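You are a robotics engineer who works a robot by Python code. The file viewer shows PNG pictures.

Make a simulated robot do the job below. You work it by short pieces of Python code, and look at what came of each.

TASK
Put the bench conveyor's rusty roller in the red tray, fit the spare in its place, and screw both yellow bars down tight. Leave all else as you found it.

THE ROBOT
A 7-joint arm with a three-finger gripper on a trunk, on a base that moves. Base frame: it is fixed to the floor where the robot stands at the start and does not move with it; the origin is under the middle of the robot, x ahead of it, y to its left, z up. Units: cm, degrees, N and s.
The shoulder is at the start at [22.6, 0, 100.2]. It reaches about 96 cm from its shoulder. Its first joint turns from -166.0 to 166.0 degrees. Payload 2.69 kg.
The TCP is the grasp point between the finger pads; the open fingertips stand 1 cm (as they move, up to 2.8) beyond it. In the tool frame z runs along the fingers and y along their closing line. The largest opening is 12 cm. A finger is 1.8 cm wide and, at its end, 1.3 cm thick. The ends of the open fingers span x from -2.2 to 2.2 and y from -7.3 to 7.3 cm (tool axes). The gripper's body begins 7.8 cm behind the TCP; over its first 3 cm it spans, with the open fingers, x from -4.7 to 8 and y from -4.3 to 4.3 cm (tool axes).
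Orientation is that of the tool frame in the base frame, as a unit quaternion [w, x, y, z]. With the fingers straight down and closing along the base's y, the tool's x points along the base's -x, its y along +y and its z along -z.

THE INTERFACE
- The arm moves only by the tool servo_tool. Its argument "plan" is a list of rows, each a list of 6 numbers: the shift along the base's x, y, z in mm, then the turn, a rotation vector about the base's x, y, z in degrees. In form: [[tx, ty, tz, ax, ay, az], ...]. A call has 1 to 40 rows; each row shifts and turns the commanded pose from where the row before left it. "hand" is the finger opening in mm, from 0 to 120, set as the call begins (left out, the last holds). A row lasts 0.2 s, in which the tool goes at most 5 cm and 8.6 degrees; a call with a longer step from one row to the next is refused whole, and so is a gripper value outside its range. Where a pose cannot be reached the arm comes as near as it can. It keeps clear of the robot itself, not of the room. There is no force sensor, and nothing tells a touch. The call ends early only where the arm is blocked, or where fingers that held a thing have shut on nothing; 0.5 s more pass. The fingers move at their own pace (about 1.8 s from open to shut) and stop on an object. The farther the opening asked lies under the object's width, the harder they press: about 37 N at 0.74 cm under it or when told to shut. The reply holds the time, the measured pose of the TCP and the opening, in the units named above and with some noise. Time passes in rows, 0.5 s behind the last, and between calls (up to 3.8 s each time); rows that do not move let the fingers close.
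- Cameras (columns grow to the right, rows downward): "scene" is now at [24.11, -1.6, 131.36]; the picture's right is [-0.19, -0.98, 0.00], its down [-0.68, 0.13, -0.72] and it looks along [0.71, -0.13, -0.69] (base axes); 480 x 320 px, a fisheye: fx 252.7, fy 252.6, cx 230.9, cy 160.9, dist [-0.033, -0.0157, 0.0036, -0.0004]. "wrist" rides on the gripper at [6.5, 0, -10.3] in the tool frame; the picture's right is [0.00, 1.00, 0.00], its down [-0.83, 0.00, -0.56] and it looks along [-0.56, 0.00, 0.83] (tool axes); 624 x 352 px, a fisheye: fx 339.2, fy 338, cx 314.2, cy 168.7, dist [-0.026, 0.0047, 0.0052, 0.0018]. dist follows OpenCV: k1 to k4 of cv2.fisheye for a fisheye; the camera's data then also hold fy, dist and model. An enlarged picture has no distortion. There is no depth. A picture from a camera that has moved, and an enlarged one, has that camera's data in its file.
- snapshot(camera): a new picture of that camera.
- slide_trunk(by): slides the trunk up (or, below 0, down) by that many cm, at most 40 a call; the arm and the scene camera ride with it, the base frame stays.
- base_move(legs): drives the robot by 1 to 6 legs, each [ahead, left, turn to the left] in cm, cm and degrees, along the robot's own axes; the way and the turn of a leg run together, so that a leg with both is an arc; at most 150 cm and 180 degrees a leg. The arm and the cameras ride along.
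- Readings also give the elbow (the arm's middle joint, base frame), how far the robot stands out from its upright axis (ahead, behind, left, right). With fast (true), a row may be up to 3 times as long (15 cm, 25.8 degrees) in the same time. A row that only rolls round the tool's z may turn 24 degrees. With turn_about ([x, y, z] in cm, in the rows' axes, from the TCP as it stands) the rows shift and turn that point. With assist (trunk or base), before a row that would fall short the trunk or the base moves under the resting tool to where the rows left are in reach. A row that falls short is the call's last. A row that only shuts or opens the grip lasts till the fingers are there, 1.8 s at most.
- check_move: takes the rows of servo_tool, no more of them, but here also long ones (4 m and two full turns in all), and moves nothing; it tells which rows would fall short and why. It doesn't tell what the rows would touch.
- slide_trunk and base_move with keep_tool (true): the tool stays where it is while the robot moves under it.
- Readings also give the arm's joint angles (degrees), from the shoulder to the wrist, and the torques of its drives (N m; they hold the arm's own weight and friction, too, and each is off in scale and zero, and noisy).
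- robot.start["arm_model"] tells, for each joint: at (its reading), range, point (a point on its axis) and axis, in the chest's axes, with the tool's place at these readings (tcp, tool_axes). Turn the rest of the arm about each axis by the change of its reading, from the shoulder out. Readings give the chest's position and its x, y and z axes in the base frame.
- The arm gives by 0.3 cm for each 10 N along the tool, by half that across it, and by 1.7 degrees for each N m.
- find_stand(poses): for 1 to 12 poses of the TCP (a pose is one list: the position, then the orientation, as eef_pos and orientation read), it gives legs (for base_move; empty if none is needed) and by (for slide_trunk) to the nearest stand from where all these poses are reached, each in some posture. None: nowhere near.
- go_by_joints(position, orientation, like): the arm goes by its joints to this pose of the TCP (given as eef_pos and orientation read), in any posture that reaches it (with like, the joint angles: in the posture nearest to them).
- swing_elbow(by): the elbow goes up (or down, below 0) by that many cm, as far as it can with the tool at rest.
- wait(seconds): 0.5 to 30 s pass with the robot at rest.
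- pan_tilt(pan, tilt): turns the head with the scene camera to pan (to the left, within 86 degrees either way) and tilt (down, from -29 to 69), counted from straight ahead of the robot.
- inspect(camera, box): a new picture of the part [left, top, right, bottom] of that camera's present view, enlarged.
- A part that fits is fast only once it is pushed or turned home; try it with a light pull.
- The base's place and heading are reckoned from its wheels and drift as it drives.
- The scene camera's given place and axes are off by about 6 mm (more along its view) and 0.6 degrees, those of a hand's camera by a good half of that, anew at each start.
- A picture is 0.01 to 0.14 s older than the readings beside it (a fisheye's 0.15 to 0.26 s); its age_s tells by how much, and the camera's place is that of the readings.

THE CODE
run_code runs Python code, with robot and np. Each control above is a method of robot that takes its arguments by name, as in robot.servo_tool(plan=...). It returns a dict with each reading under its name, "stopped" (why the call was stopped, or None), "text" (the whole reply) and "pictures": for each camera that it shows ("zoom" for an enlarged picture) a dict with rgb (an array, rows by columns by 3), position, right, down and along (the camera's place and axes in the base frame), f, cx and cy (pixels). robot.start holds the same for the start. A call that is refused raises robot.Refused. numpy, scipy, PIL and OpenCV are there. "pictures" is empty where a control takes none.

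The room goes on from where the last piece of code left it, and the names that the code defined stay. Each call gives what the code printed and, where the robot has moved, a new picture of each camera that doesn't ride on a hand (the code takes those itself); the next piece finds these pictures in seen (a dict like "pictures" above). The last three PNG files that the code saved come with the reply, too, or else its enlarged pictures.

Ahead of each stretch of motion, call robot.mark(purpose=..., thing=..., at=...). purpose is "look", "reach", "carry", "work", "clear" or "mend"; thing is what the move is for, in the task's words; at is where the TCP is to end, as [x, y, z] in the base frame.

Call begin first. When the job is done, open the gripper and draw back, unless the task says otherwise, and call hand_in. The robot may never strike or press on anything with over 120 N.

Request:
begin()

```text
The code runs in /workdir/runs/start0.
time_s: 0.0
eef_pos: [39.91, -20.82, 102.23]
orientation: [0.0, -0.001, 1.0, 0.0]
grip_width: 12.0
joint angles: [-19.6, 105.5, 49.0, 129.3, 50.2, 108.7, 57.7]
joint torques: [-0.83, 10.52, -8.42, -4.37, 0.0, 0.13, 0.0]
elbow: [55.58, 8.92, 112.07]
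trunk travel left (down, up): [-57.9, 3.5]
robot x, y, heading: [0.03, 0.16, 0.0]
stands out: [63.4, 30.6, 30.6, 30.6]
chest position: [12.68, -0.0, 100.14]
chest axes: [[1.0, 0.0, 0.0], [0.0, 1.0, 0.0], [0.0, 0.0, 1.0]]
head pan, tilt: [-10.7, 43.7]
at 0 s; pictures: scene
```

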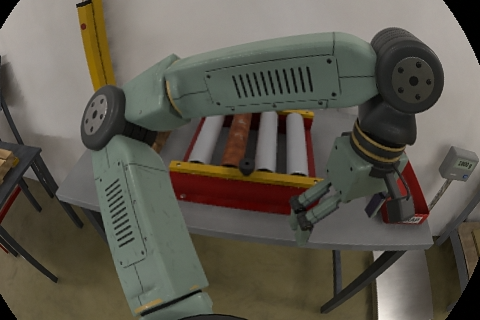

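```python
import json
print({k:v for k,v in robot.start.items() if k not in('pictures',)})
from PIL import Image
def save(p,name,scale=1):
    im=Image.fromarray(p['rgb'])
    if scale!=1: im=im.resize((int(im.width*scale),int(im.height*scale)),Image.LANCZOS)
    im.save(name)
r=robot.snapshot(camera='wrist'); print(r['text']); w=r['pictures']['wrist']; save(w,'w.png',2)
r=robot.snapshot(camera='scene'); s=r['pictures']['scene']; save(s,'s.png',3)
print({k:v for k,v in s.items() if k!='rgb'})
r=robot.inspect(camera='scene',box=[150,90,340,220]); z=r['pictures']['zoom']; save(z,'z.png')
print({k:v for k,v in z.items() if k!='rgb'}, z['rgb'].shape)
```

```text
{'stopped': None, 'text': 'time_s: 0.0\neef_pos: [39.91, -20.82, 102.23]\norientation: [0.0, -0.001, 1.0, 0.0]\ngrip_width: 12.0\njoint angles: [-19.6, 105.5, 49.0, 129.3, 50.2, 108.7, 57.7]\njoint torques: [-0.83, 10.52, -8.42, -4.37, 0.0, 0.13, 0.0]\nelbow: [55.58, 8.92, 112.07]\ntrunk travel left (down, up): [-57.9, 3.5]\nrobot x, y, heading: [0.03, 0.16, 0.0]\nstands out: [63.4, 30.6, 30.6, 30.6]\nchest position: [12.68, -0.0, 100.14]\nchest axes: [[1.0, 0.0, 0.0], [0.0, 1.0, 0.0], [0.0, 0.0, 1.0]]\nhead pan, tilt: [-10.7, 43.7]', 'time_s': 0.0, 'eef_pos': [39.91, -20.82, 102.23], 'orientation': [0.0, -0.001, 1.0, 0.0], 'grip_width': 12.0, 'joint angles': [-19.6, 105.5, 49.0, 129.3, 50.2, 108.7, 57.7], 'joint torques': [-0.83, 10.52, -8.42, -4.37, 0.0, 0.13, 0.0], 'elbow': [55.58, 8.92, 112.07], 'trunk travel left (down, up)': [-57.9, 3.5], 'robot x, y, heading': [0.03, 0.16, 0.0], 'stands out': [63.4, 30.6, 30.6, 30.6], 'chest position': [12.68, -0.0, 100.14], 'chest axes': [[1.0, 0.0, 0.0], [0.0, 1.0, 0.0], [0.0, 0.0, 1.0]], 'head pan, tilt': [-10.7, 43.7], 'arm_model': {'at': [-19.57, 105.47, 48.99, 129.29, 50.16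, 108.68, 57.68], 'range': [[-164.0, 164.0], [-66.0, 124.0], [-147.0, 147.0], [2.0, 147.0], [-164.0, 164.0], [-115.0, 115.0], [-172.0, 172.0]], 'point': [[10.0, 0.0, 10.0], [10.0, 0.0, 0.0], [19.81, 3.49, 2.88], [43.0, 8.9, 11.83], [39.84, -1.15, 17.67], [27.42, -20.74, 25.51], [27.42, -20.74, 18.51]], 'axis': [[0.0, 0.0, -1.0], [0.3349, -0.9422, 0.0], [0.9081, 0.3228, 0.2668], [0.4094, -0.5508, -0.7273], [-0.507, -0.8001, 0.3205], [0.8447, -0.5353, 0.0001], [-0.0001, -0.0003, -1.0]], 'slides': [False, False, False, False, False, False, False], 'tcp': [27.42, -20.74, 1.97], 'tool_axes': [[-1.0, 0.0007, 0.0001], [0.0007, 1.0, -0.0003], [-0.0001, -0.0003, -1.0]]}}
taken
{'position': array([ 24.11,  -1.6 , 131.36]), 'right': array([-0.1856, -0.9826,  0.    ]), 'down': array([-0.6785,  0.1281, -0.7234]), 'along': array([ 0.7108, -0.1342, -0.6905]), 'f': 252.7, 'cx': 230.9, 'cy': 160.9, 'fy': 252.6, 'dist': array([-0.033 , -0.0157,  0.0036, -0.0004]), 'model': 'fisheye', 'age_s': 0.199}
{'position': array([ 24.11,  -1.6 , 131.36]), 'right': array([-0.1856, -0.9826,  0.    ]), 'down': array([-0.6785,  0.1281, -0.7234]), 'along': array([ 0.7108, -0.1342, -0.6905]), 'f': 582.5, 'cx': 200.0, 'cy': 255.7, 'age_s': 0.199} (480, 480, 3)
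at 0 s; pictures: w.png, s.png, z.png
```

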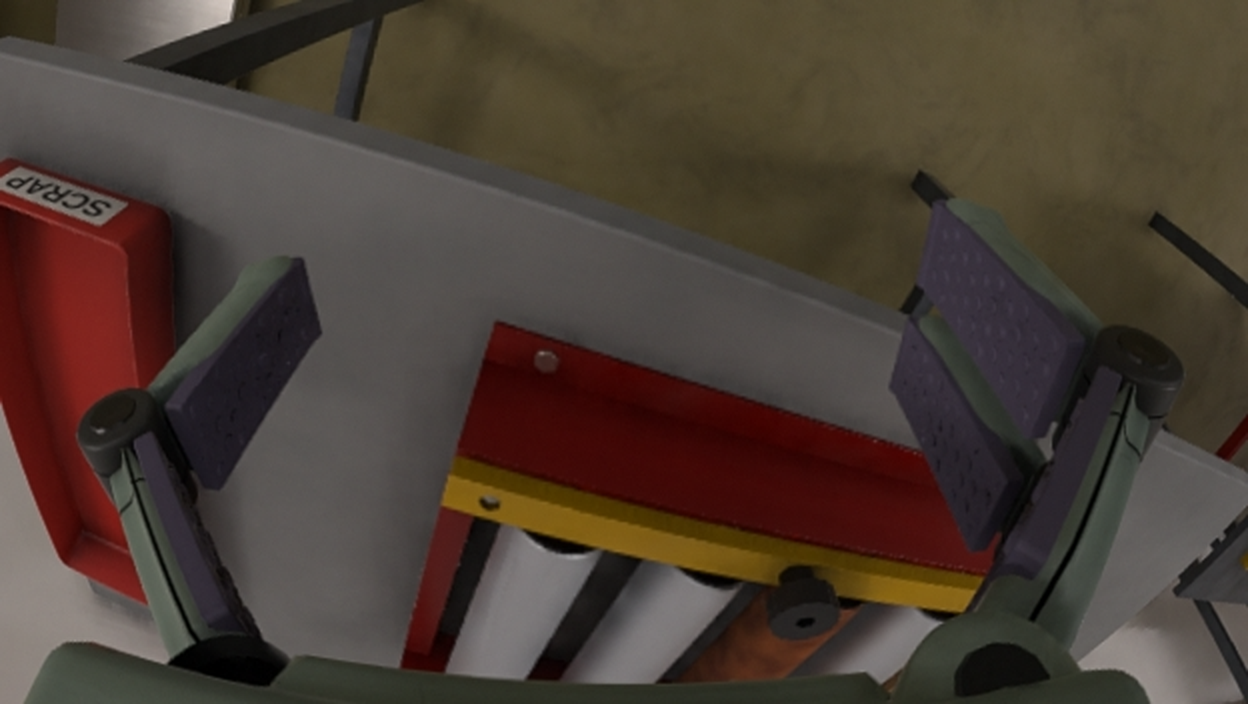

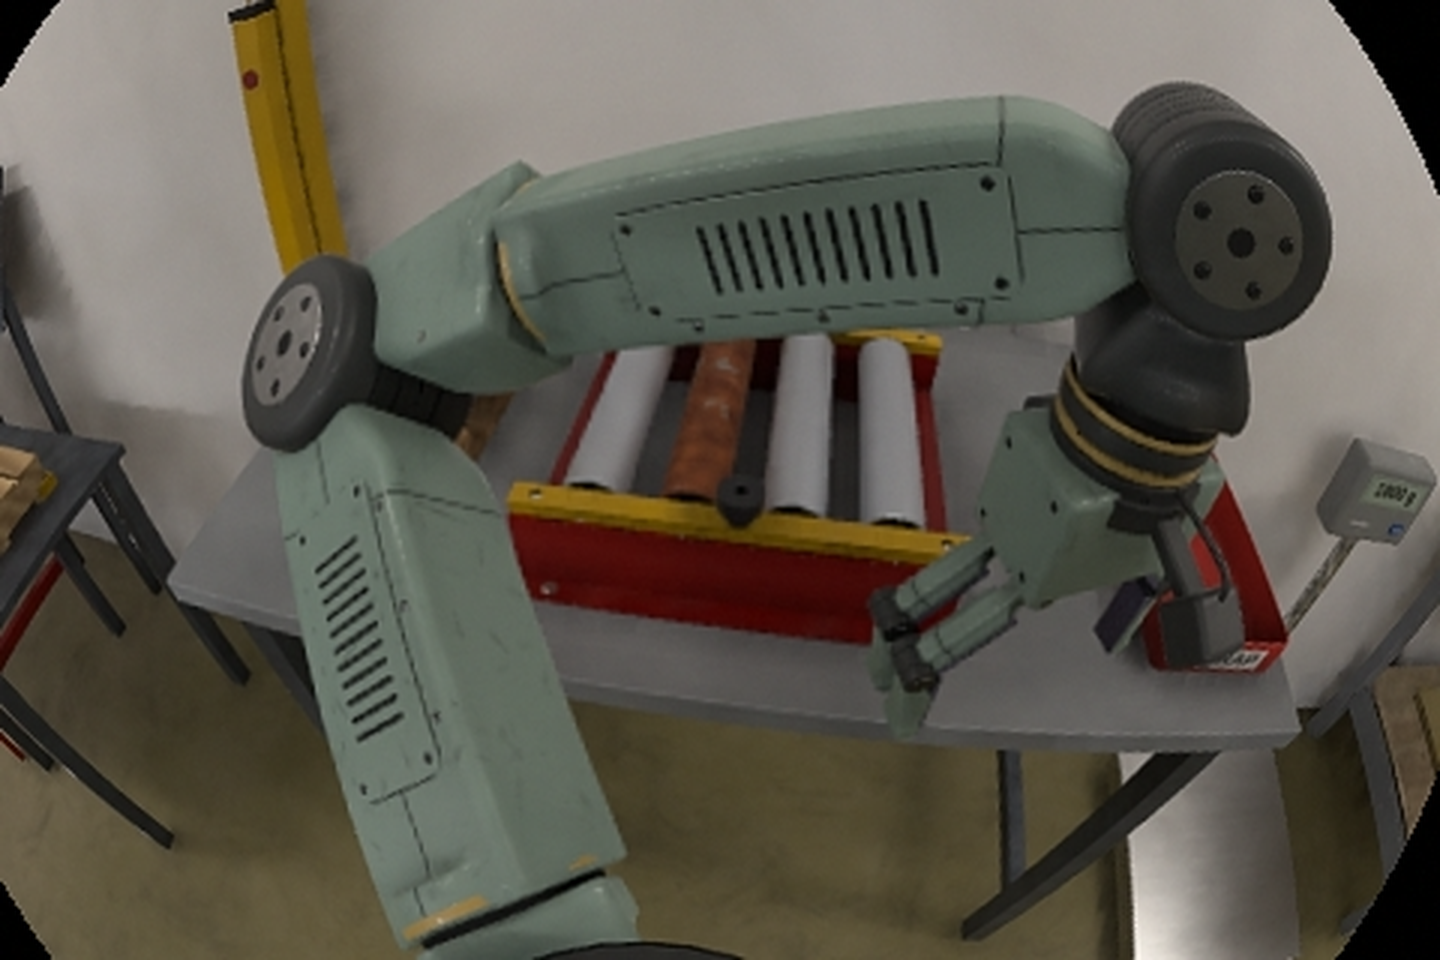

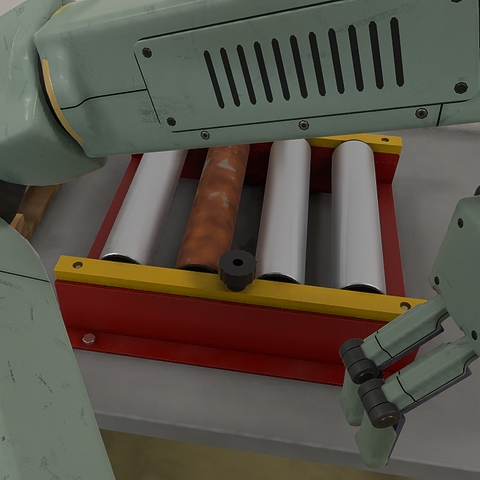

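```python
import cv2
from scipy.spatial.transform import Rotation as Rot
def ray(p,u,v):
    if p.get('model')=='fisheye':
        K=np.array([[p['f'],0,p['cx']],[0,p['fy'],p['cy']],[0,0,1.]])
        xy=cv2.fisheye.undistortPoints(np.array([[[u,v]]],float),K,np.array(p['dist'],float))[0,0]
    else:
        xy=[(u-p['cx'])/p['f'],(v-p['cy'])/p.get('fy',p['f'])]
    d=xy[0]*np.array(p['right'])+xy[1]*np.array(p['down'])+np.array(p['along'])
    return np.array(p['position'],float),d/np.linalg.norm(d)
def atz(p,u,v,z):
    o,d=ray(p,u,v); return o+d*(z-o[2])/d[2]
def tri(*obs):
    A=np.zeros((3,3));b=np.zeros(3);R=[]
    for p,u,v in obs:
        o,d=ray(p,u,v);M=np.eye(3)-np.outer(d,d);A+=M;b+=M@o;R.append((o,M))
    x=np.linalg.solve(A,b)
    return x,[round(float(np.linalg.norm(M@(x-o))),2) for o,M in R]
def proj(p,X):
    X=np.atleast_2d(np.array(X,float))-p['position']
    c=np.stack([X@p['right'],X@p['down'],X@p['along']],1)
    if p.get('model')=='fisheye':
        r=np.hypot(c[:,0],c[:,1]);th=np.arctan2(r,c[:,2]);k=p['dist']
        td=th*(1+k[0]*th**2+k[1]*th**4+k[2]*th**6+k[3]*th**8)
        return np.stack([p['cx']+p['f']*td*c[:,0]/r,p['cy']+p['fy']*td*c[:,1]/r],1)
    return np.stack([p['cx']+p['f']*c[:,0]/c[:,2],p['cy']+p.get('fy',p['f'])*c[:,1]/c[:,2]],1)
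def zoom(cam,box,name=None,scale=2):
    z=robot.inspect(camera=cam,box=[int(b) for b in box])['pictures']['zoom']
    if name: save(z,name,scale)
    return z
np.set_printoptions(precision=2,suppress=True)
w0=w;s0=s
z1=zoom('scene',[220,140,280,200],'a.png')
z2=zoom('wrist',[360,260,450,350],'b.png')
z3=zoom('wrist',[200,200,320,320],'c.png')
print(z2['rgb'].shape,{k:v for k,v in w.items() if k!='rgb'})
print('knob',tri((s,742/3,490/3),(w,806/2,622/2)))
print('hole',tri((s,947/3,544/3),(w,490/2,502/2)))
```

```text
(624, 624, 3) {'position': array([ 33.64, -20.74, 112.4 ]), 'right': array([-0.,  1., -0.]), 'down': array([0.83, 0.  , 0.56]), 'along': array([ 0.56,  0.  , -0.83]), 'f': 339.2, 'cx': 314.2, 'cy': 168.7, 'fy': 338.0, 'dist': array([-0.03,  0.  ,  0.01,  0.  ]), 'model': 'fisheye', 'age_s': 0.221}
knob (array([ 60.4 , -12.09,  95.48]), [0.55, 0.55])
hole (array([ 55.19, -26.4 ,  92.37]), [0.54, 0.54])
at 0 s; pictures: a.png, b.png, c.png
```

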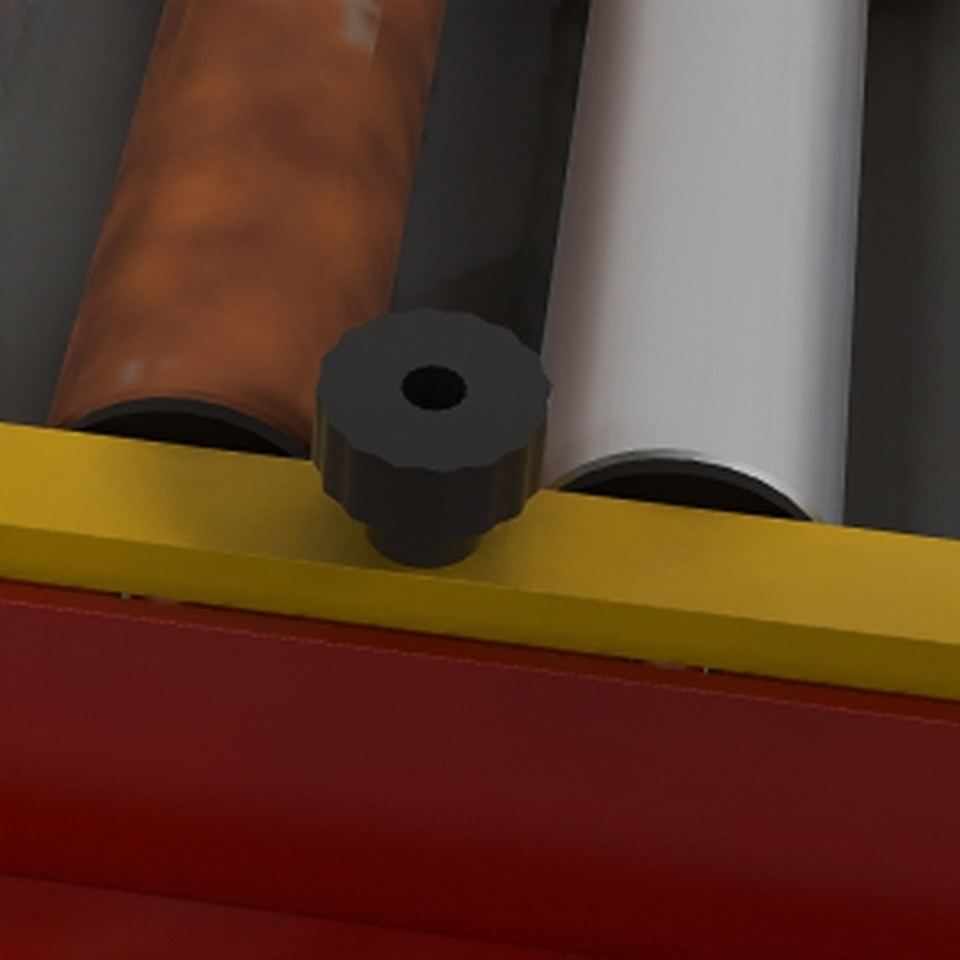

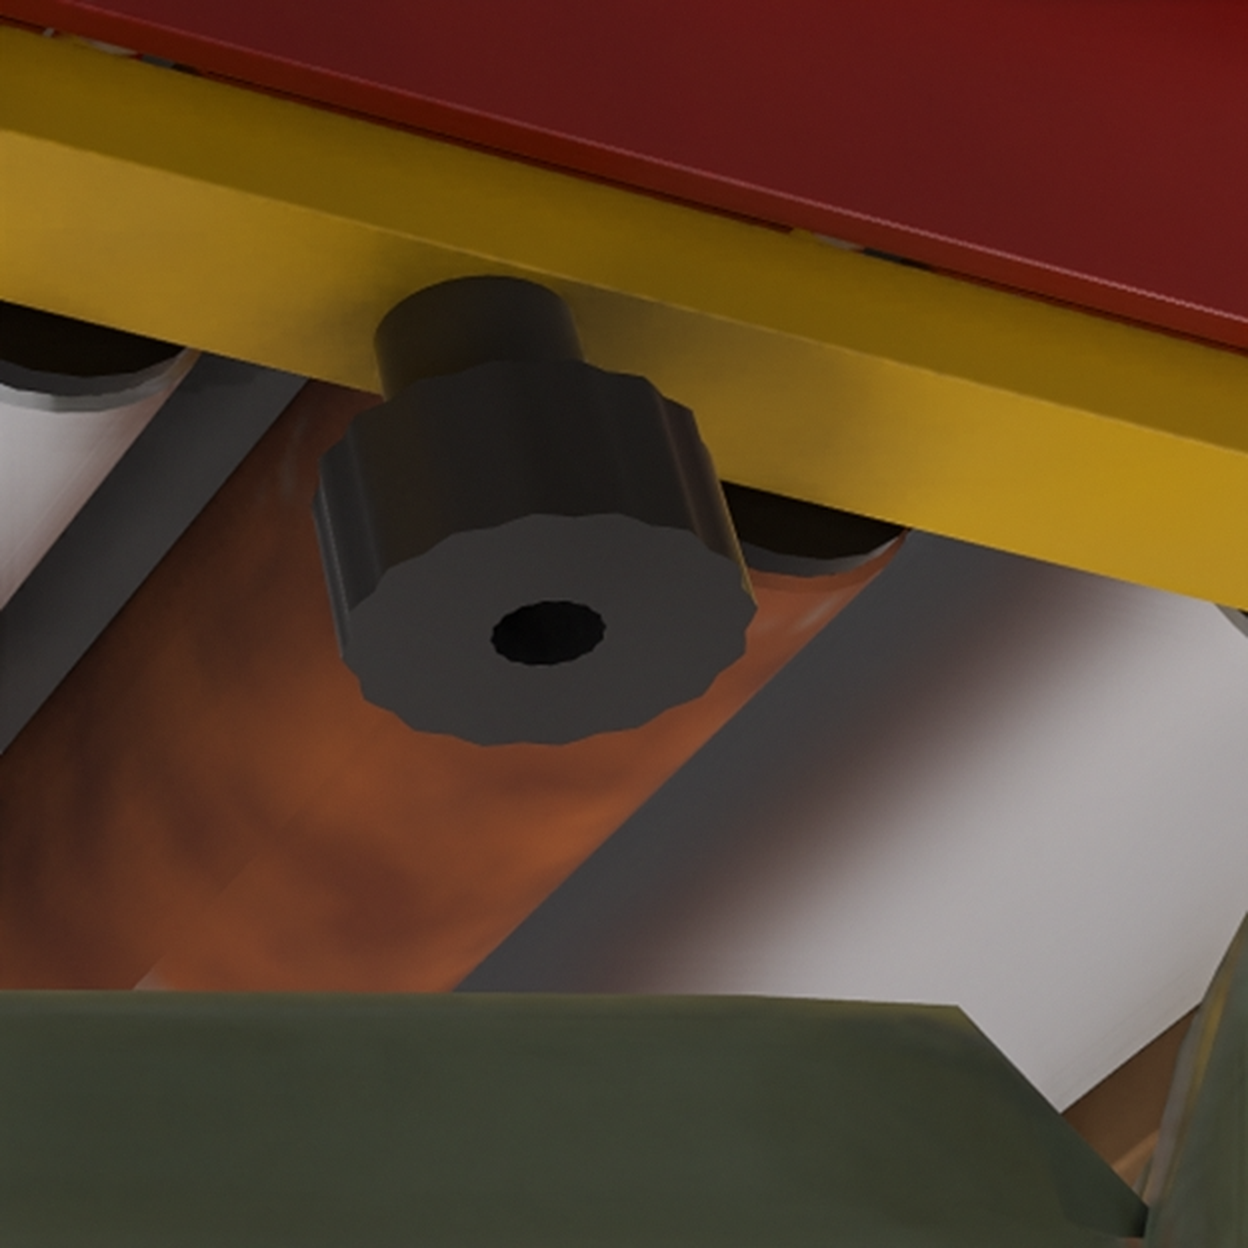

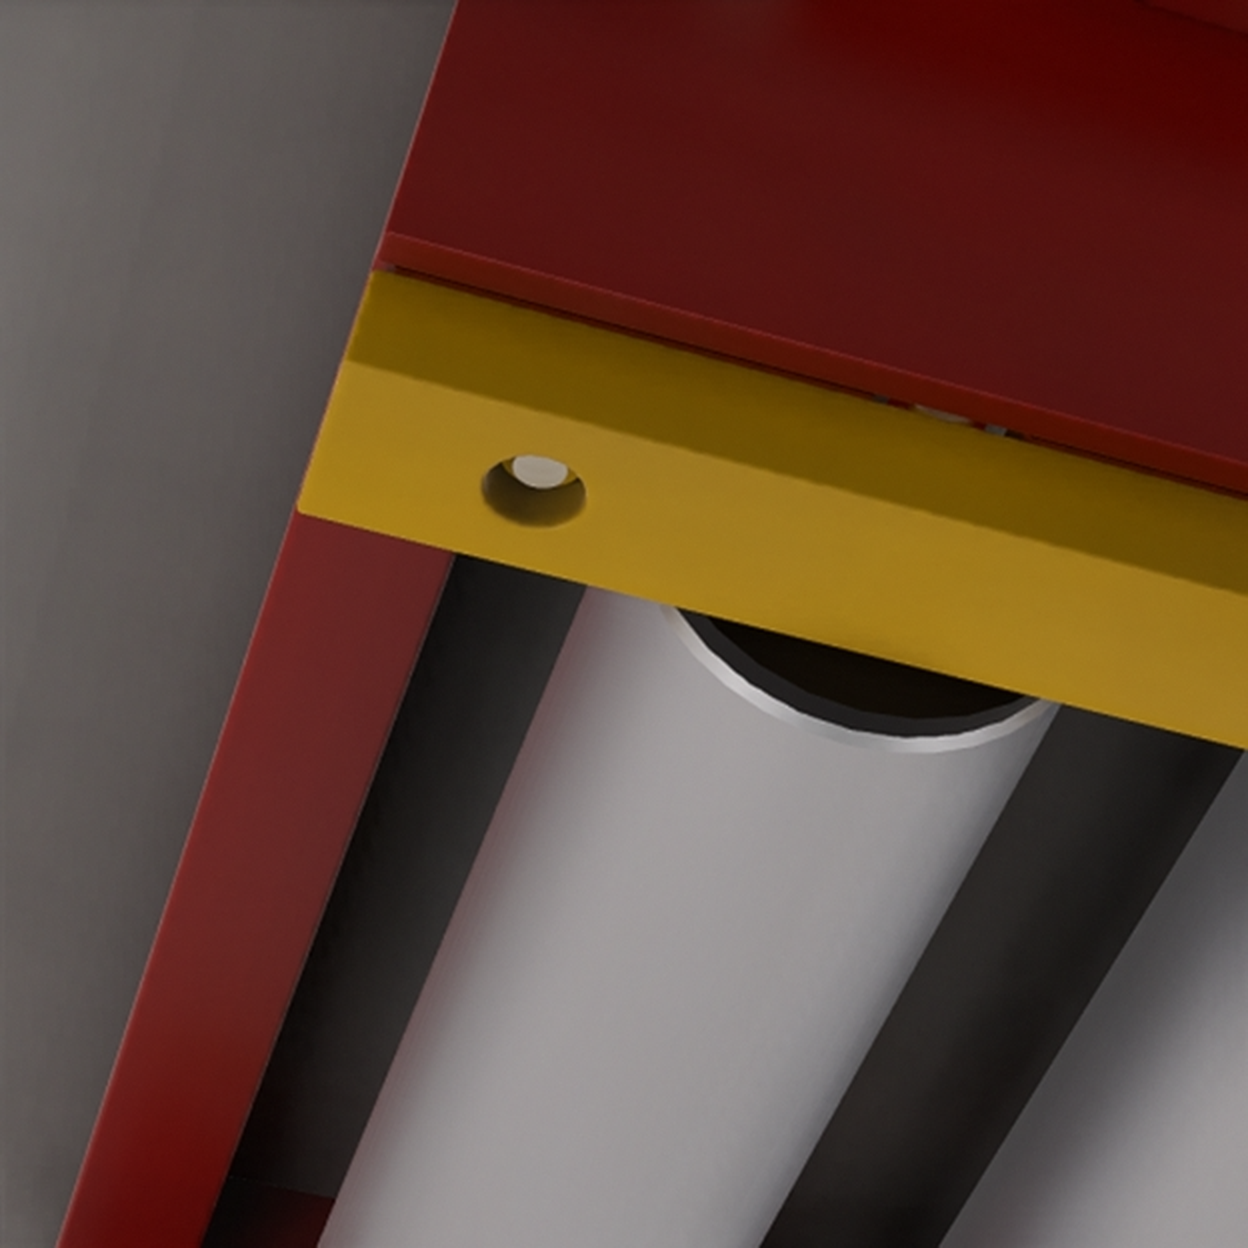

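```python
print('knob',tri((z1,434/2,387/2),(z2,548/2,633/2)))
z4=zoom('scene',[280,140,440,270],'a.png')
z5=zoom('wrist',[0,0,300,300],'b.png')
z6=zoom('scene',[40,100,220,250],'c.png')
```

```text
knob (array([ 60.33, -12.09,  95.51]), [0.6, 0.6])
at 0 s; pictures: a.png, b.png, c.png
```

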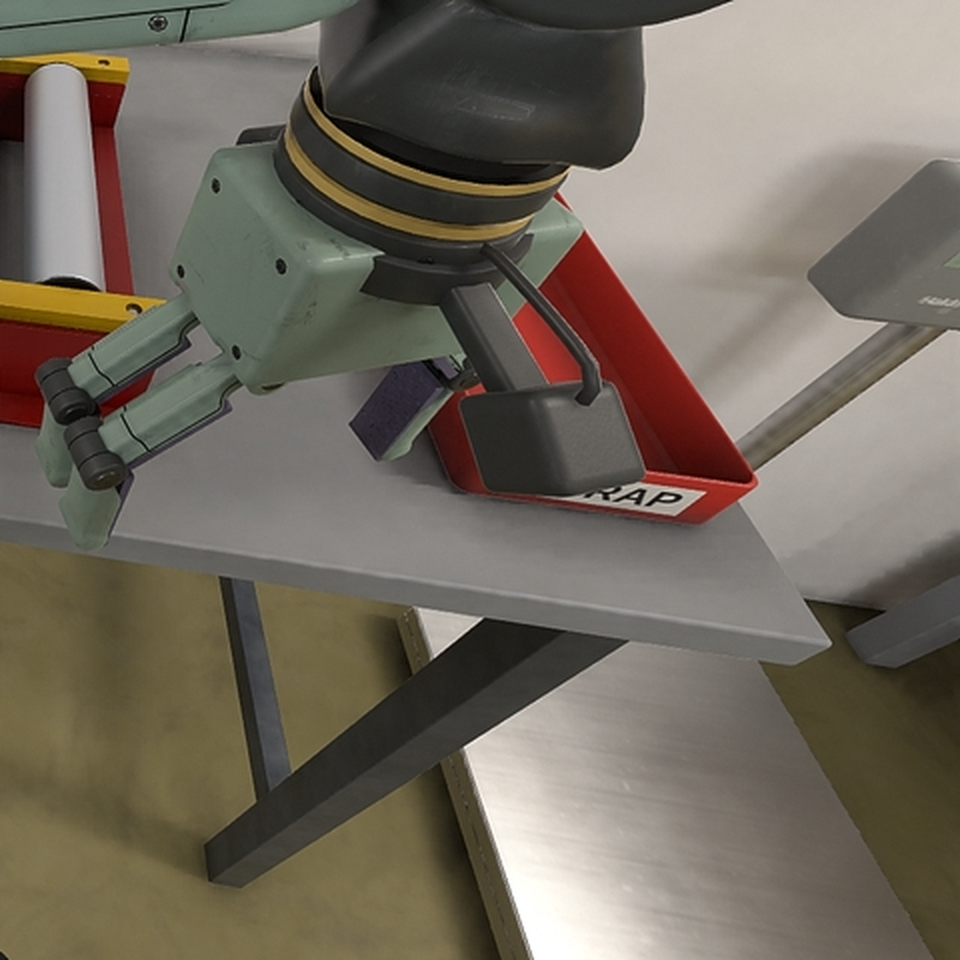

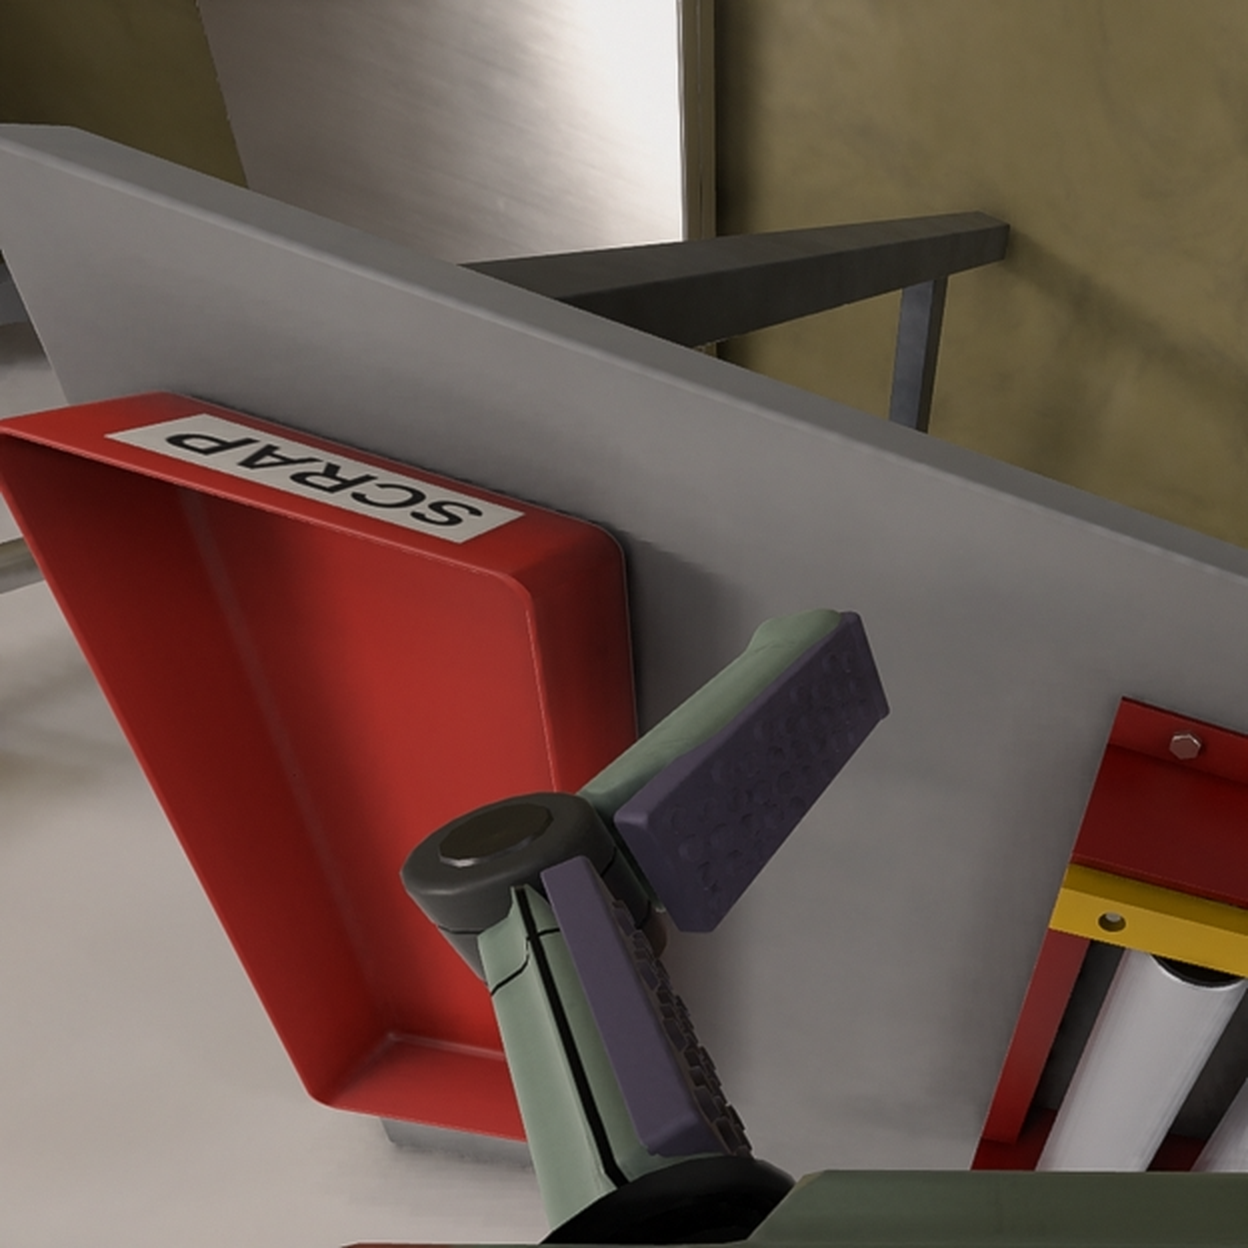

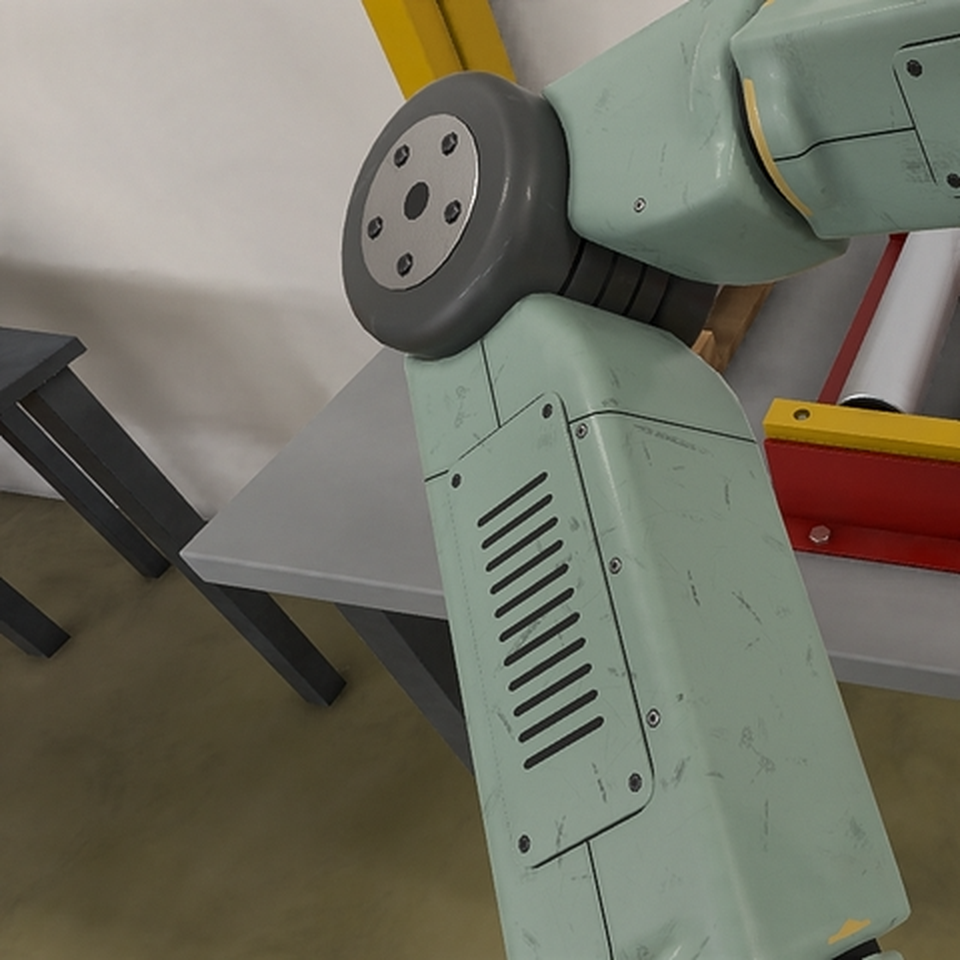

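```python
print('label top right',tri((z4,706/2,490/2),(z5,106/2,436/2)))
print('label bot right',tri((z4,672/2,517/2),(z5,203/2,414/2)))
print('bench corner bottom',tri((z4,795/2,666/2),(z5,75/2,127/2)))
print('foot',tri((z4,207/2,880/2),(z5,1008/2,225/2)), atz(z4,207/2,880/2,0),atz(z5,1008/2,225/2,0))
print('hole',tri((z4,133/2,308/2),(z3,534/2,490/2)))
for zb in (80,81,82,83):
    print(zb,'corners',atz(z4,831/2,643/2,zb),atz(z6,181/2,553/2,zb),'edge w',atz(z5,0,140/2,zb),atz(z5,1240/2,597/2,zb),'bolt',atz(z6,819/2,534/2,zb),atz(z5,1185/2,745/2,zb))
for zz in (92.4,):
    print(atz(z4,133/2,308/2,zz),atz(z6,801/2,414/2,zz),atz(z4,104/2,62/2,zz))
```

```text
label top right (array([ 39.11, -51.6 ,  90.36]), [0.43, 0.43])
label bot right (array([ 38.97, -51.2 ,  88.18]), [0.59, 0.59])
bench corner bottom (array([ 32.3 , -58.98,  80.26]), [0.44, 0.44])
foot (array([ 39.26, -59.15, -19.98]), [0.03, 0.03]) [ 37.24 -51.57   0.  ] [ 38.43 -53.34   0.  ]
hole (array([ 54.99, -26.29,  92.61]), [0.57, 0.57])
80 corners [ 32.82 -61.92  80.  ] [72.51 45.14 80.  ] edge w [ 32.78 -62.71  80.  ] [ 48.99 -22.5   80.  ] bolt [66.2   3.07 80.  ] [ 57.04 -25.43  80.  ]
81 corners [ 32.65 -60.74  81.  ] [71.57 44.23 81.  ] edge w [ 32.8  -61.41  81.  ] [ 48.52 -22.45  81.  ] bolt [65.38  2.98 81.  ] [ 56.32 -25.29  81.  ]
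82 corners [ 32.48 -59.57  82.  ] [70.63 43.32 82.  ] edge w [ 32.83 -60.12  82.  ] [ 48.04 -22.4   82.  ] bolt [64.56  2.89 82.  ] [ 55.6  -25.14  82.  ]
83 corners [ 32.31 -58.39  83.  ] [69.68 42.41 83.  ] edge w [ 32.86 -58.82  83.  ] [ 47.57 -22.34  83.  ] bolt [63.74  2.8  83.  ] [ 54.87 -25.    83.  ]
[ 54.56 -25.88  92.4 ] [65.15  2.54 92.4 ] [ 80.24 -35.28  92.4 ]
at 0 s; pictures: none, as the robot has not moved
```

```python
AM=robot.start['arm_model']
def fk(q,chest=(12.68,0,100.14),axes=np.eye(3)):
    R=np.eye(3);t=np.zeros(3);pts=[]
    for i in range(7):
        a=np.array(AM['axis'][i]);a=a/np.linalg.norm(a);p=np.array(AM['point'][i])
        pts.append(R@p+t)
        Ri=Rot.from_rotvec(a*np.radians(q[i]-AM['at'][i])).as_matrix()
        t=R@(p-Ri@p)+t;R=R@Ri
    C=np.array(axes).T
    return C@(R@np.array(AM['tcp'])+t)+chest, C@R@np.array(AM['tool_axes']).T, [C@p+chest for p in pts]
def Rdown(yaw):
    return Rot.from_euler('z',yaw,degrees=True).as_matrix()@np.diag([-1.,1,-1])
def quat(R):
    x,y,z,w_=Rot.from_matrix(R).as_quat(); return [float(w_),float(x),float(y),float(z)]
def q2R(q): return Rot.from_quat([q[1],q[2],q[3],q[0]]).as_matrix()
TH=-20.3
U=np.array([np.cos(np.radians(TH)),np.sin(np.radians(TH)),0]);V=np.array([-U[1],U[0],0]);Z=np.array([0,0,1.])
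def B(u,v,z): return u*U+v*V+z*Z
def uvz(p): p=np.array(p); return np.array([p@U,p@V,p[2]])
poses=[list(map(float,B(*x)))+quat(Rdown(TH)) for x in [(60.7,9.7,96),(88,9.7,96),(88,9.7,106),(74,-33,88),(74,-33,106),(74,45,90),(74,45,106),(72,-15,86)]]
print(robot.find_stand(poses=poses)['text'])
print([m for m in dir(robot) if not m.startswith('_')])
```

```text
legs: [[15.0, -7.5, 0.0]]
by: 0.0
['Refused', 'start']
at 0 s; pictures: scene
```

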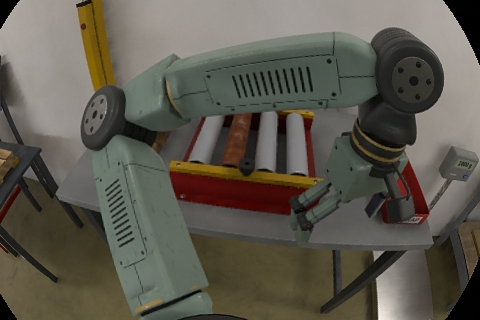

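```python
from scipy.optimize import least_squares
LO=np.array(AM['range'])[:,0];HI=np.array(AM['range'])[:,1]
def ik(p,R,q0,chest,axes,wreg=0.002):
    def f(q):
        P,Rq,_=fk(q,chest,axes)
        return np.r_[P-p,30*Rot.from_matrix(Rq@R.T).as_rotvec(),wreg*(q-q0)[:6]]
    r=least_squares(f,np.clip(q0,LO+.01,HI-.01),bounds=(LO,HI))
    return r.x,np.linalg.norm(r.fun[:6]),fk(r.x,chest,axes)[2][3]
q0=np.array(robot.start['joint angles'])
for ub,vb in [(14,7),(16,5)]:
  chest=B(ub+12.68,vb,103.6);axes=[U,V,Z]
  print(ub,vb)
  for x in [(60.7,9.7,96),(60.7,9.7,106),(88,9.7,96),(88,9.7,106),(74,-33,88),(74,-33,106),(74,45,90),(74,45,106),(72,-15,86),(58,-15,86)]:
    q,e,el=ik(B(*x),Rdown(TH),q0,chest,axes);print(x,q.round(0),round(e,2),uvz(el))
```

```text
14 7
(60.7, 9.7, 96) [-71.  85.  53. 144.  61. 115. 102.] 0.0 [ 50.95  40.22 102.77]
(60.7, 9.7, 106) [-72. 100.  43. 132.  47. 115. 105.] 0.0 [ 49.95  39.54 112.16]
(88, 9.7, 96) [-51.  98.  74.  95.  80. 105. 133.] 0.0 [ 61.74  32.42 109.43]
(88, 9.7, 106) [-48. 105.  67.  86.  75. 113. 136.] 0.0 [ 62.27  30.15 114.44]
(74, -33, 88) [ 1. 95. 84. 92. 85. 96. 87.] 0.0 [ 72.43   2.88 107.27]
(74, -33, 106) [  5. 110.  74.  78.  73. 109.  92.] 0.0 [ 69.71   0.6  116.87]
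(74, 45, 90) [-92.  89.  75.  97.  90. 105. 172.] 2.02 [ 38.98  43.09 104.04]
(74, 45, 106) [-88. 102.  64.  87.  79. 115. 172.] 2.99 [ 41.1   41.76 112.58]
(72, -15, 86) [-28.  92.  82. 120.  84.  96.  88.] 0.0 [ 70.04  20.87 105.37]
(58, -15, 86) [-24.  92.  79. 140.  80.  96.  63.] 0.0 [ 70.93  18.5  105.25]
16 5
(60.7, 9.7, 96) [-77.  85.  51. 146.  58. 115. 106.] 0.0 [ 49.28  39.57 102.65]
(60.7, 9.7, 106) [-78.  99.  40. 135.  45. 115. 109.] 0.0 [ 48.28  38.83 112.06]
(88, 9.7, 96) [-55.  97.  72.  99.  80. 106. 133.] 0.0 [ 61.83  32.28 108.91]
(88, 9.7, 106) [-52. 104.  65.  90.  75. 114. 135.] 0.0 [ 62.62  30.11 113.81]
(74, -33, 88) [-2. 95. 83. 98. 84. 96. 83.] 0.0 [ 74.61   2.9  107.22]
(74, -33, 106) [  1. 110.  72.  85.  71. 109.  88.] 0.0 [ 72.05   0.84 116.92]
(74, 45, 90) [-95.  90.  75.  99.  90. 105. 172.] 3.22 [ 39.02  41.16 104.25]
(74, 45, 106) [-91. 101.  63.  89.  80. 115. 172.] 4.16 [ 41.16  40.03 112.24]
(72, -15, 86) [-32.  92.  81. 125.  83.  96.  86.] 0.0 [ 71.14  20.89 105.14]
(58, -15, 86) [-26.  91.  78. 145.  79.  96.  61.] 0.0 [ 72.46  17.84 105.03]
at 0 s; pictures: none, as the robot has not moved
```

```python
print('wall',uvz(atz(z4,810/2,600/2,0)),uvz(atz(z6,40/2,497/2,0)),'bench back',uvz(atz(z4,230/2,52/2,83)))
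robot.mark(purpose='reach',thing='knob of the near yellow bar',at=[float(x) for x in B(51,-13.8,105.5)])
r=robot.slide_trunk(by=3.3);print(r['text'])
r=robot.base_move(legs=[[12.1,5.0,-20.3]]);print(r['text'])
r=robot.snapshot(camera='wrist'); w1=r['pictures']['wrist']; save(w1,'w.png',2)
r=robot.snapshot(camera='scene'); s1=r['pictures']['scene']; save(s1,'s.png',3)
print(r.keys())
```

```text
wall [ 104.2  -131.13    0.  ] [104.6  196.89   0.  ] bench back [107.16 -21.21  83.  ]
time_s: 1.1
eef_pos: [40.08, -20.73, 105.55]
orientation: [0.0, -0.001, 1.0, 0.0]
grip_width: 12.0
joint angles: [-19.6, 105.6, 48.9, 129.2, 50.0, 108.6, 57.7]
joint torques: [-0.19, 10.81, -8.68, -4.65, -0.14, 0.21, 0.0]
elbow: [55.56, 8.79, 115.43]
trunk travel left (down, up): [-61.2, 0.2]
robot x, y, heading: [0.03, 0.16, 0.0]
stands out: [63.3, 30.6, 30.6, 30.6]
chest position: [12.66, -0.01, 103.32]
chest axes: [[1.0, 0.0, -0.0001], [0.0, 1.0, 0.0], [0.0001, 0.0, 1.0]]
head pan, tilt: [-10.7, 43.7]
time_s: 2.9
eef_pos: [42.75, -30.62, 105.38]
orientation: [-0.001, 0.178, 0.984, -0.001]
grip_width: 12.0
joint angles: [-19.6, 105.7, 48.9, 129.2, 50.0, 108.6, 57.7]
joint torques: [-0.96, 10.05, -8.5, -4.25, 0.01, 0.12, -0.02]
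elbow: [67.34, -8.25, 115.48]
trunk travel left (down, up): [-61.0, 0.3]
robot x, y, heading: [12.31, 2.67, -20.5]
stands out: [63.3, 30.6, 30.6, 30.6]
chest position: [24.33, -1.48, 103.3]
chest axes: [[0.9371, -0.3491, -0.0003], [0.3491, 0.9371, 0.0], [0.0003, -0.0001, 1.0]]
head pan, tilt: [-10.7, 43.7]
dict_keys(['stopped', 'text', 'taken', 'pictures'])
at 3 s; pictures: scene, w.png, s.png
```

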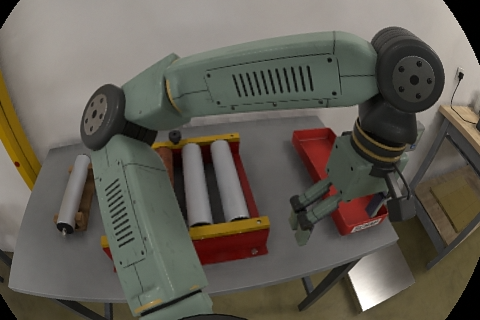

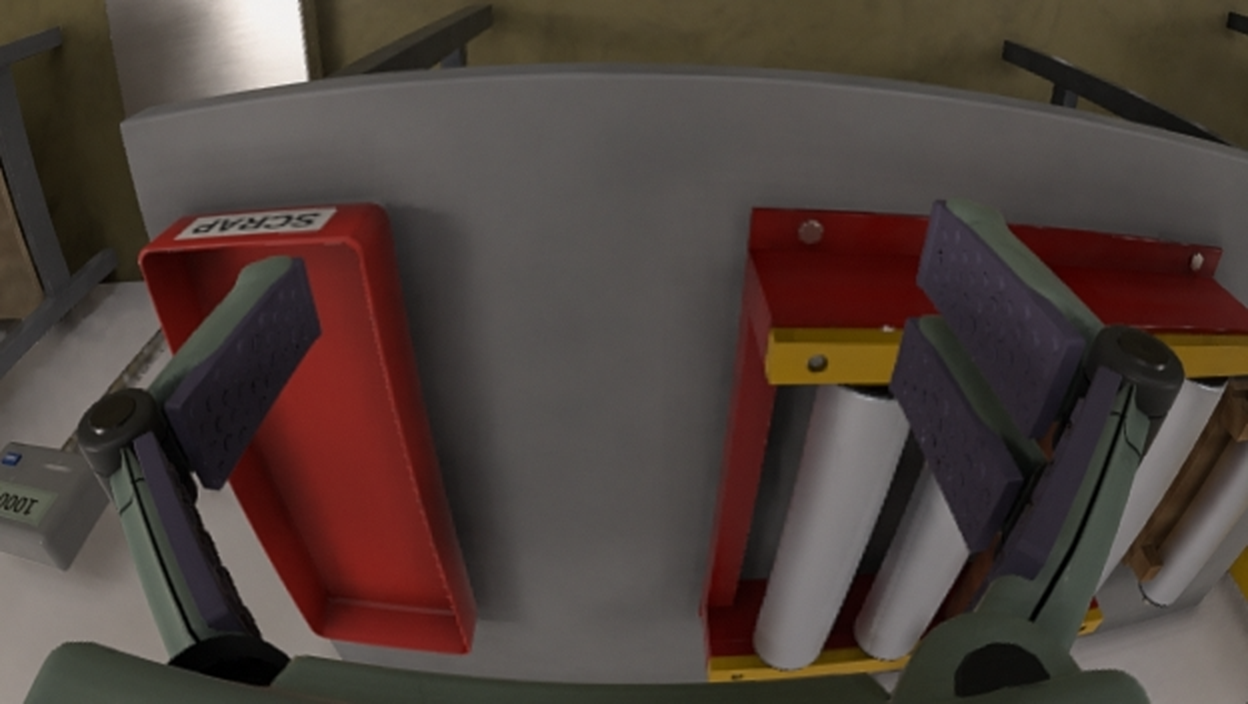

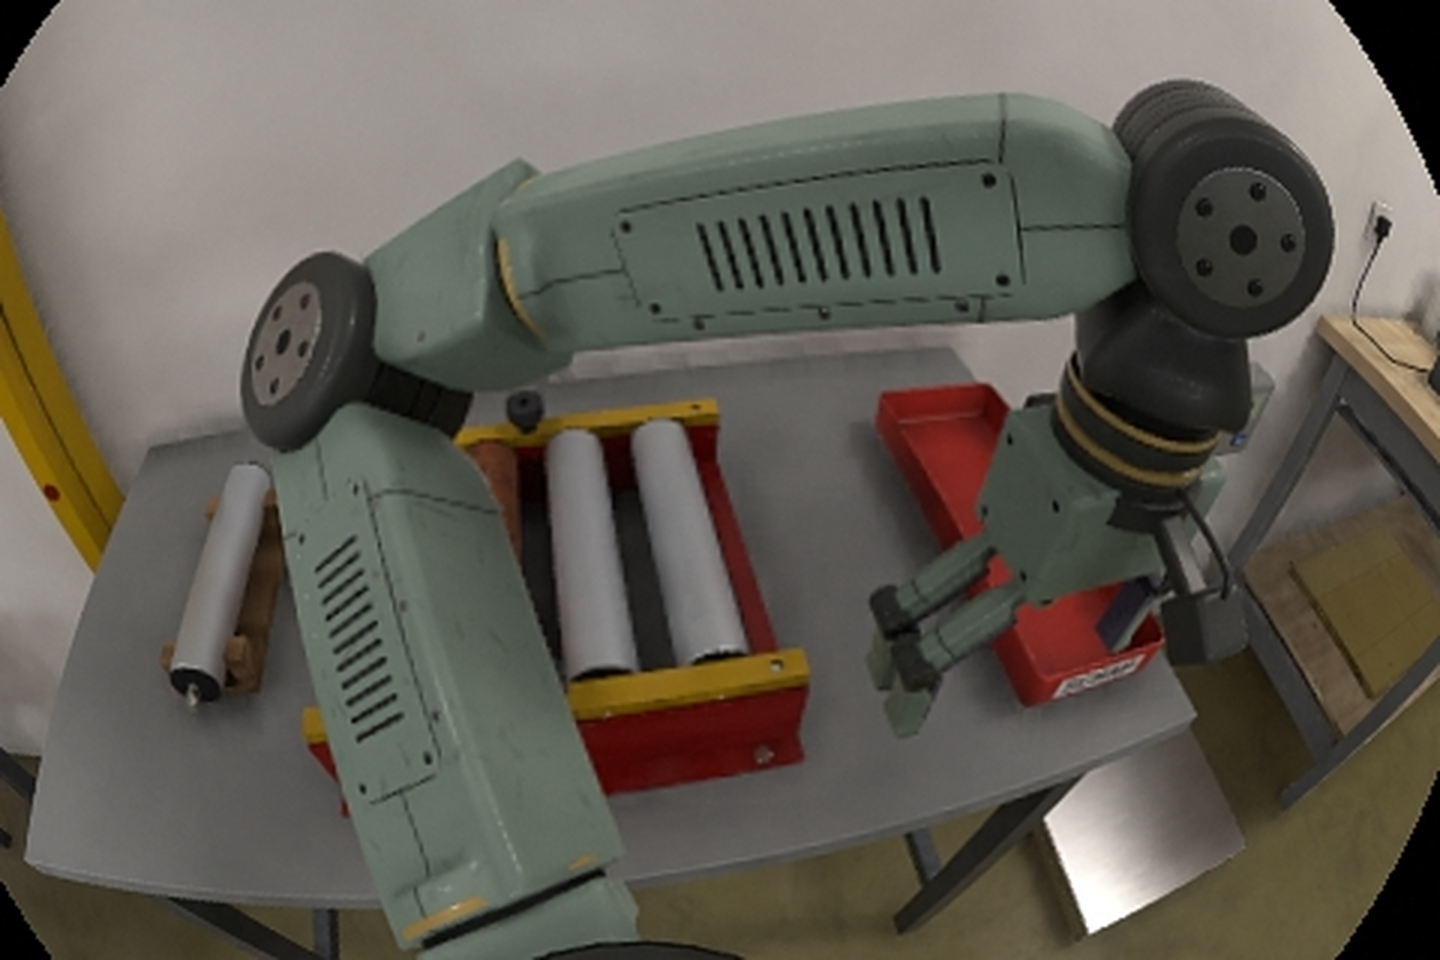

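```python
s1a=zoom('scene',[30,145,130,245],'a.png')
s1b=zoom('scene',[150,110,250,190],'b.png')
s1c=zoom('scene',[190,190,280,280],'c.png')
```

```text
at 3 s; pictures: a.png, b.png, c.png
```

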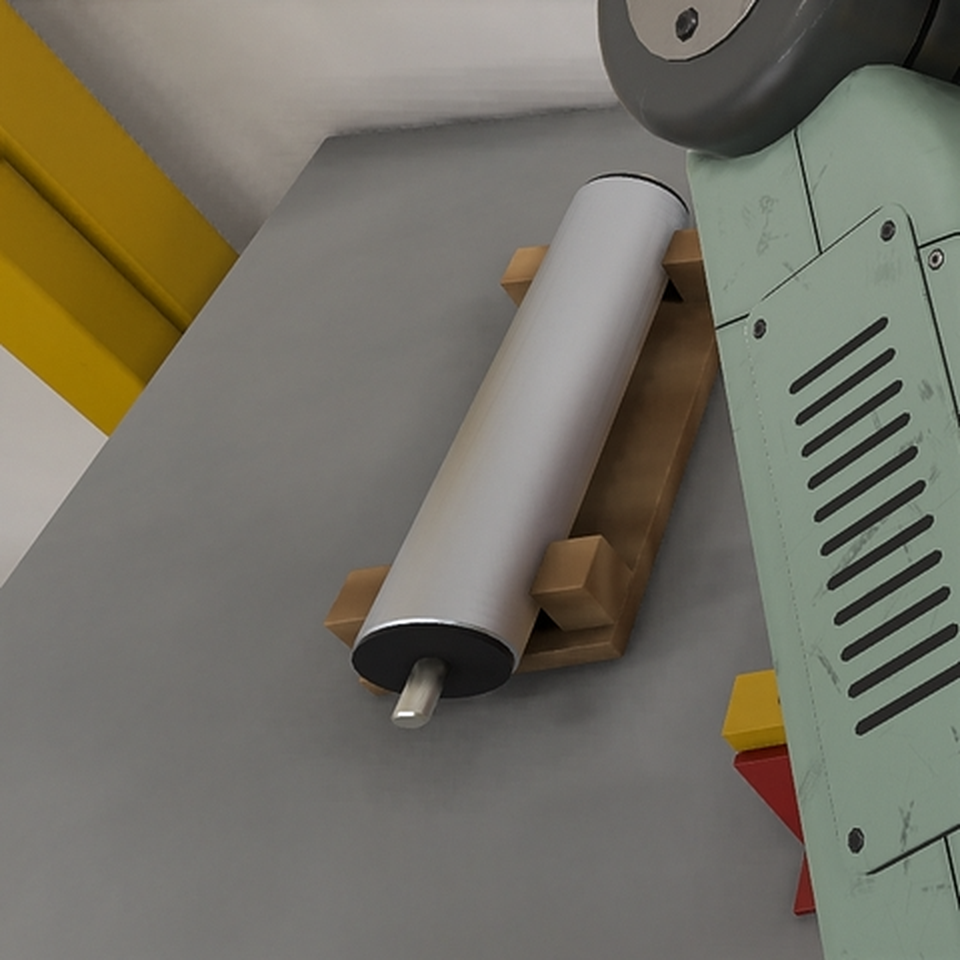

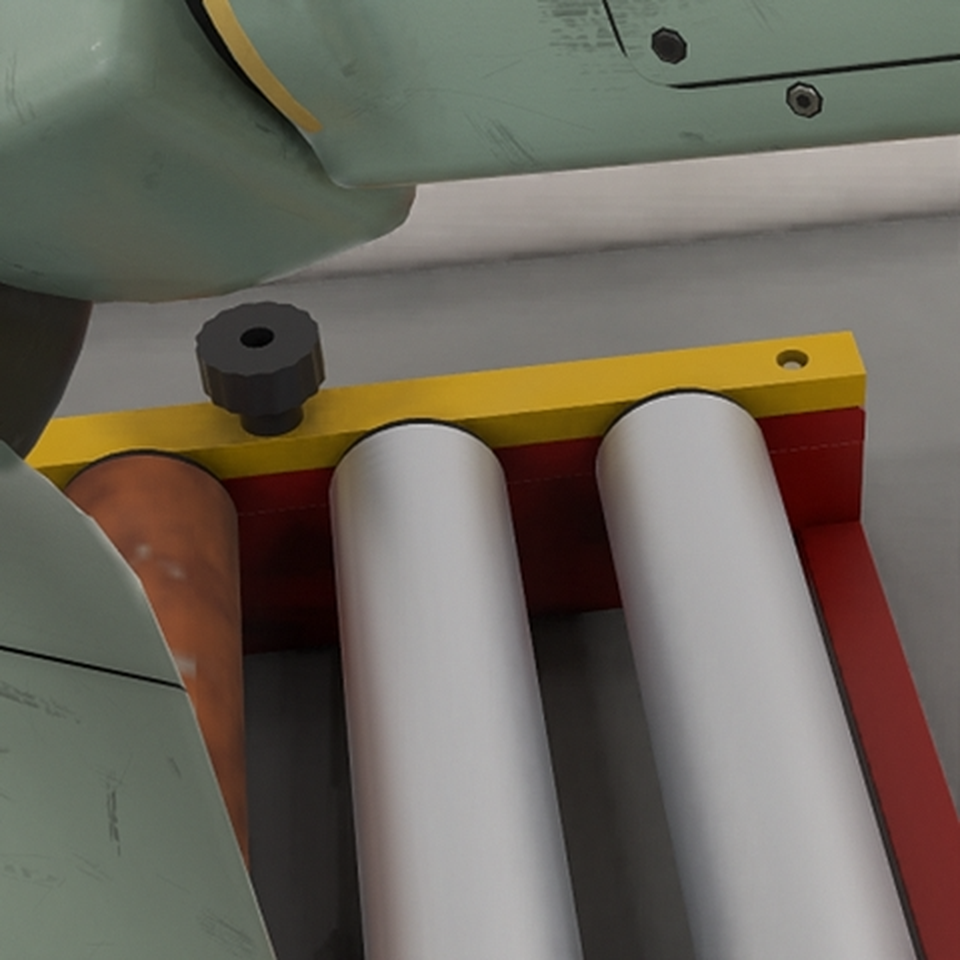

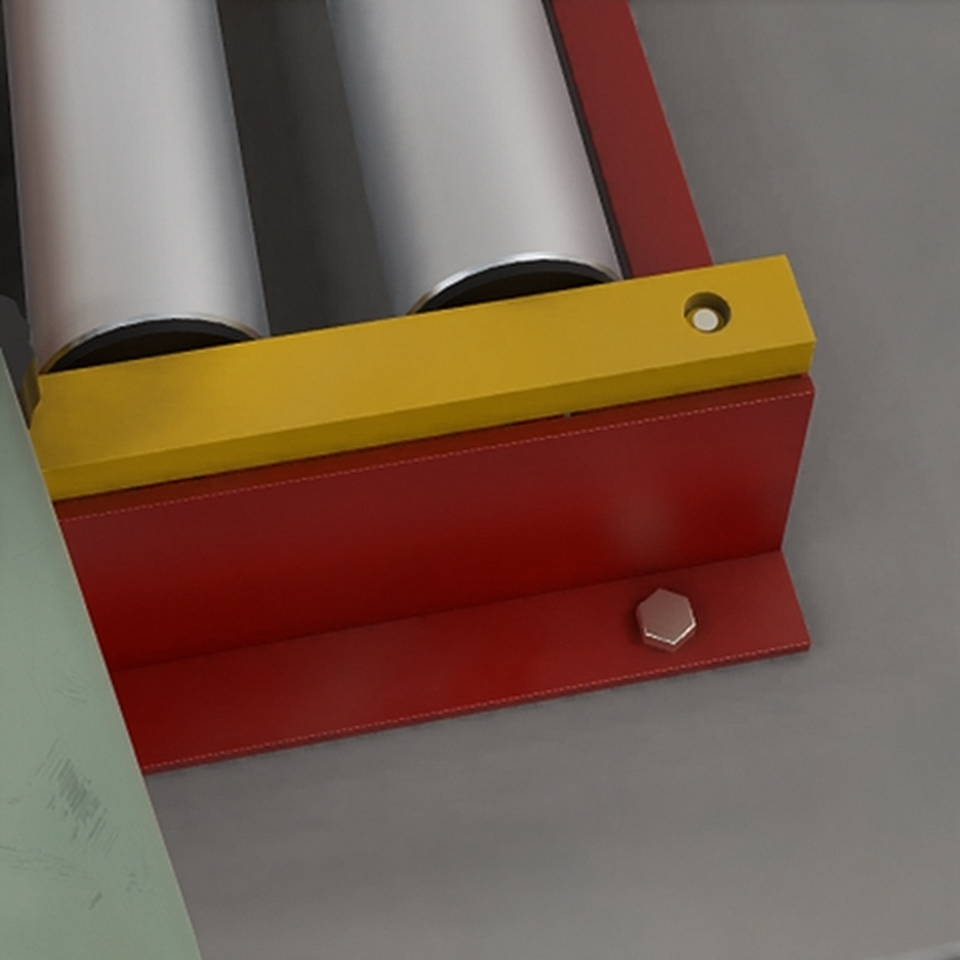

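```python
w1a=zoom('wrist',[330,90,590,350],'a.png')
w1b=zoom('wrist',[40,50,300,340],'b.png')
s1d=zoom('scene',[270,105,410,245],'c.png')
```

```text
at 3 s; pictures: a.png, b.png, c.png
```

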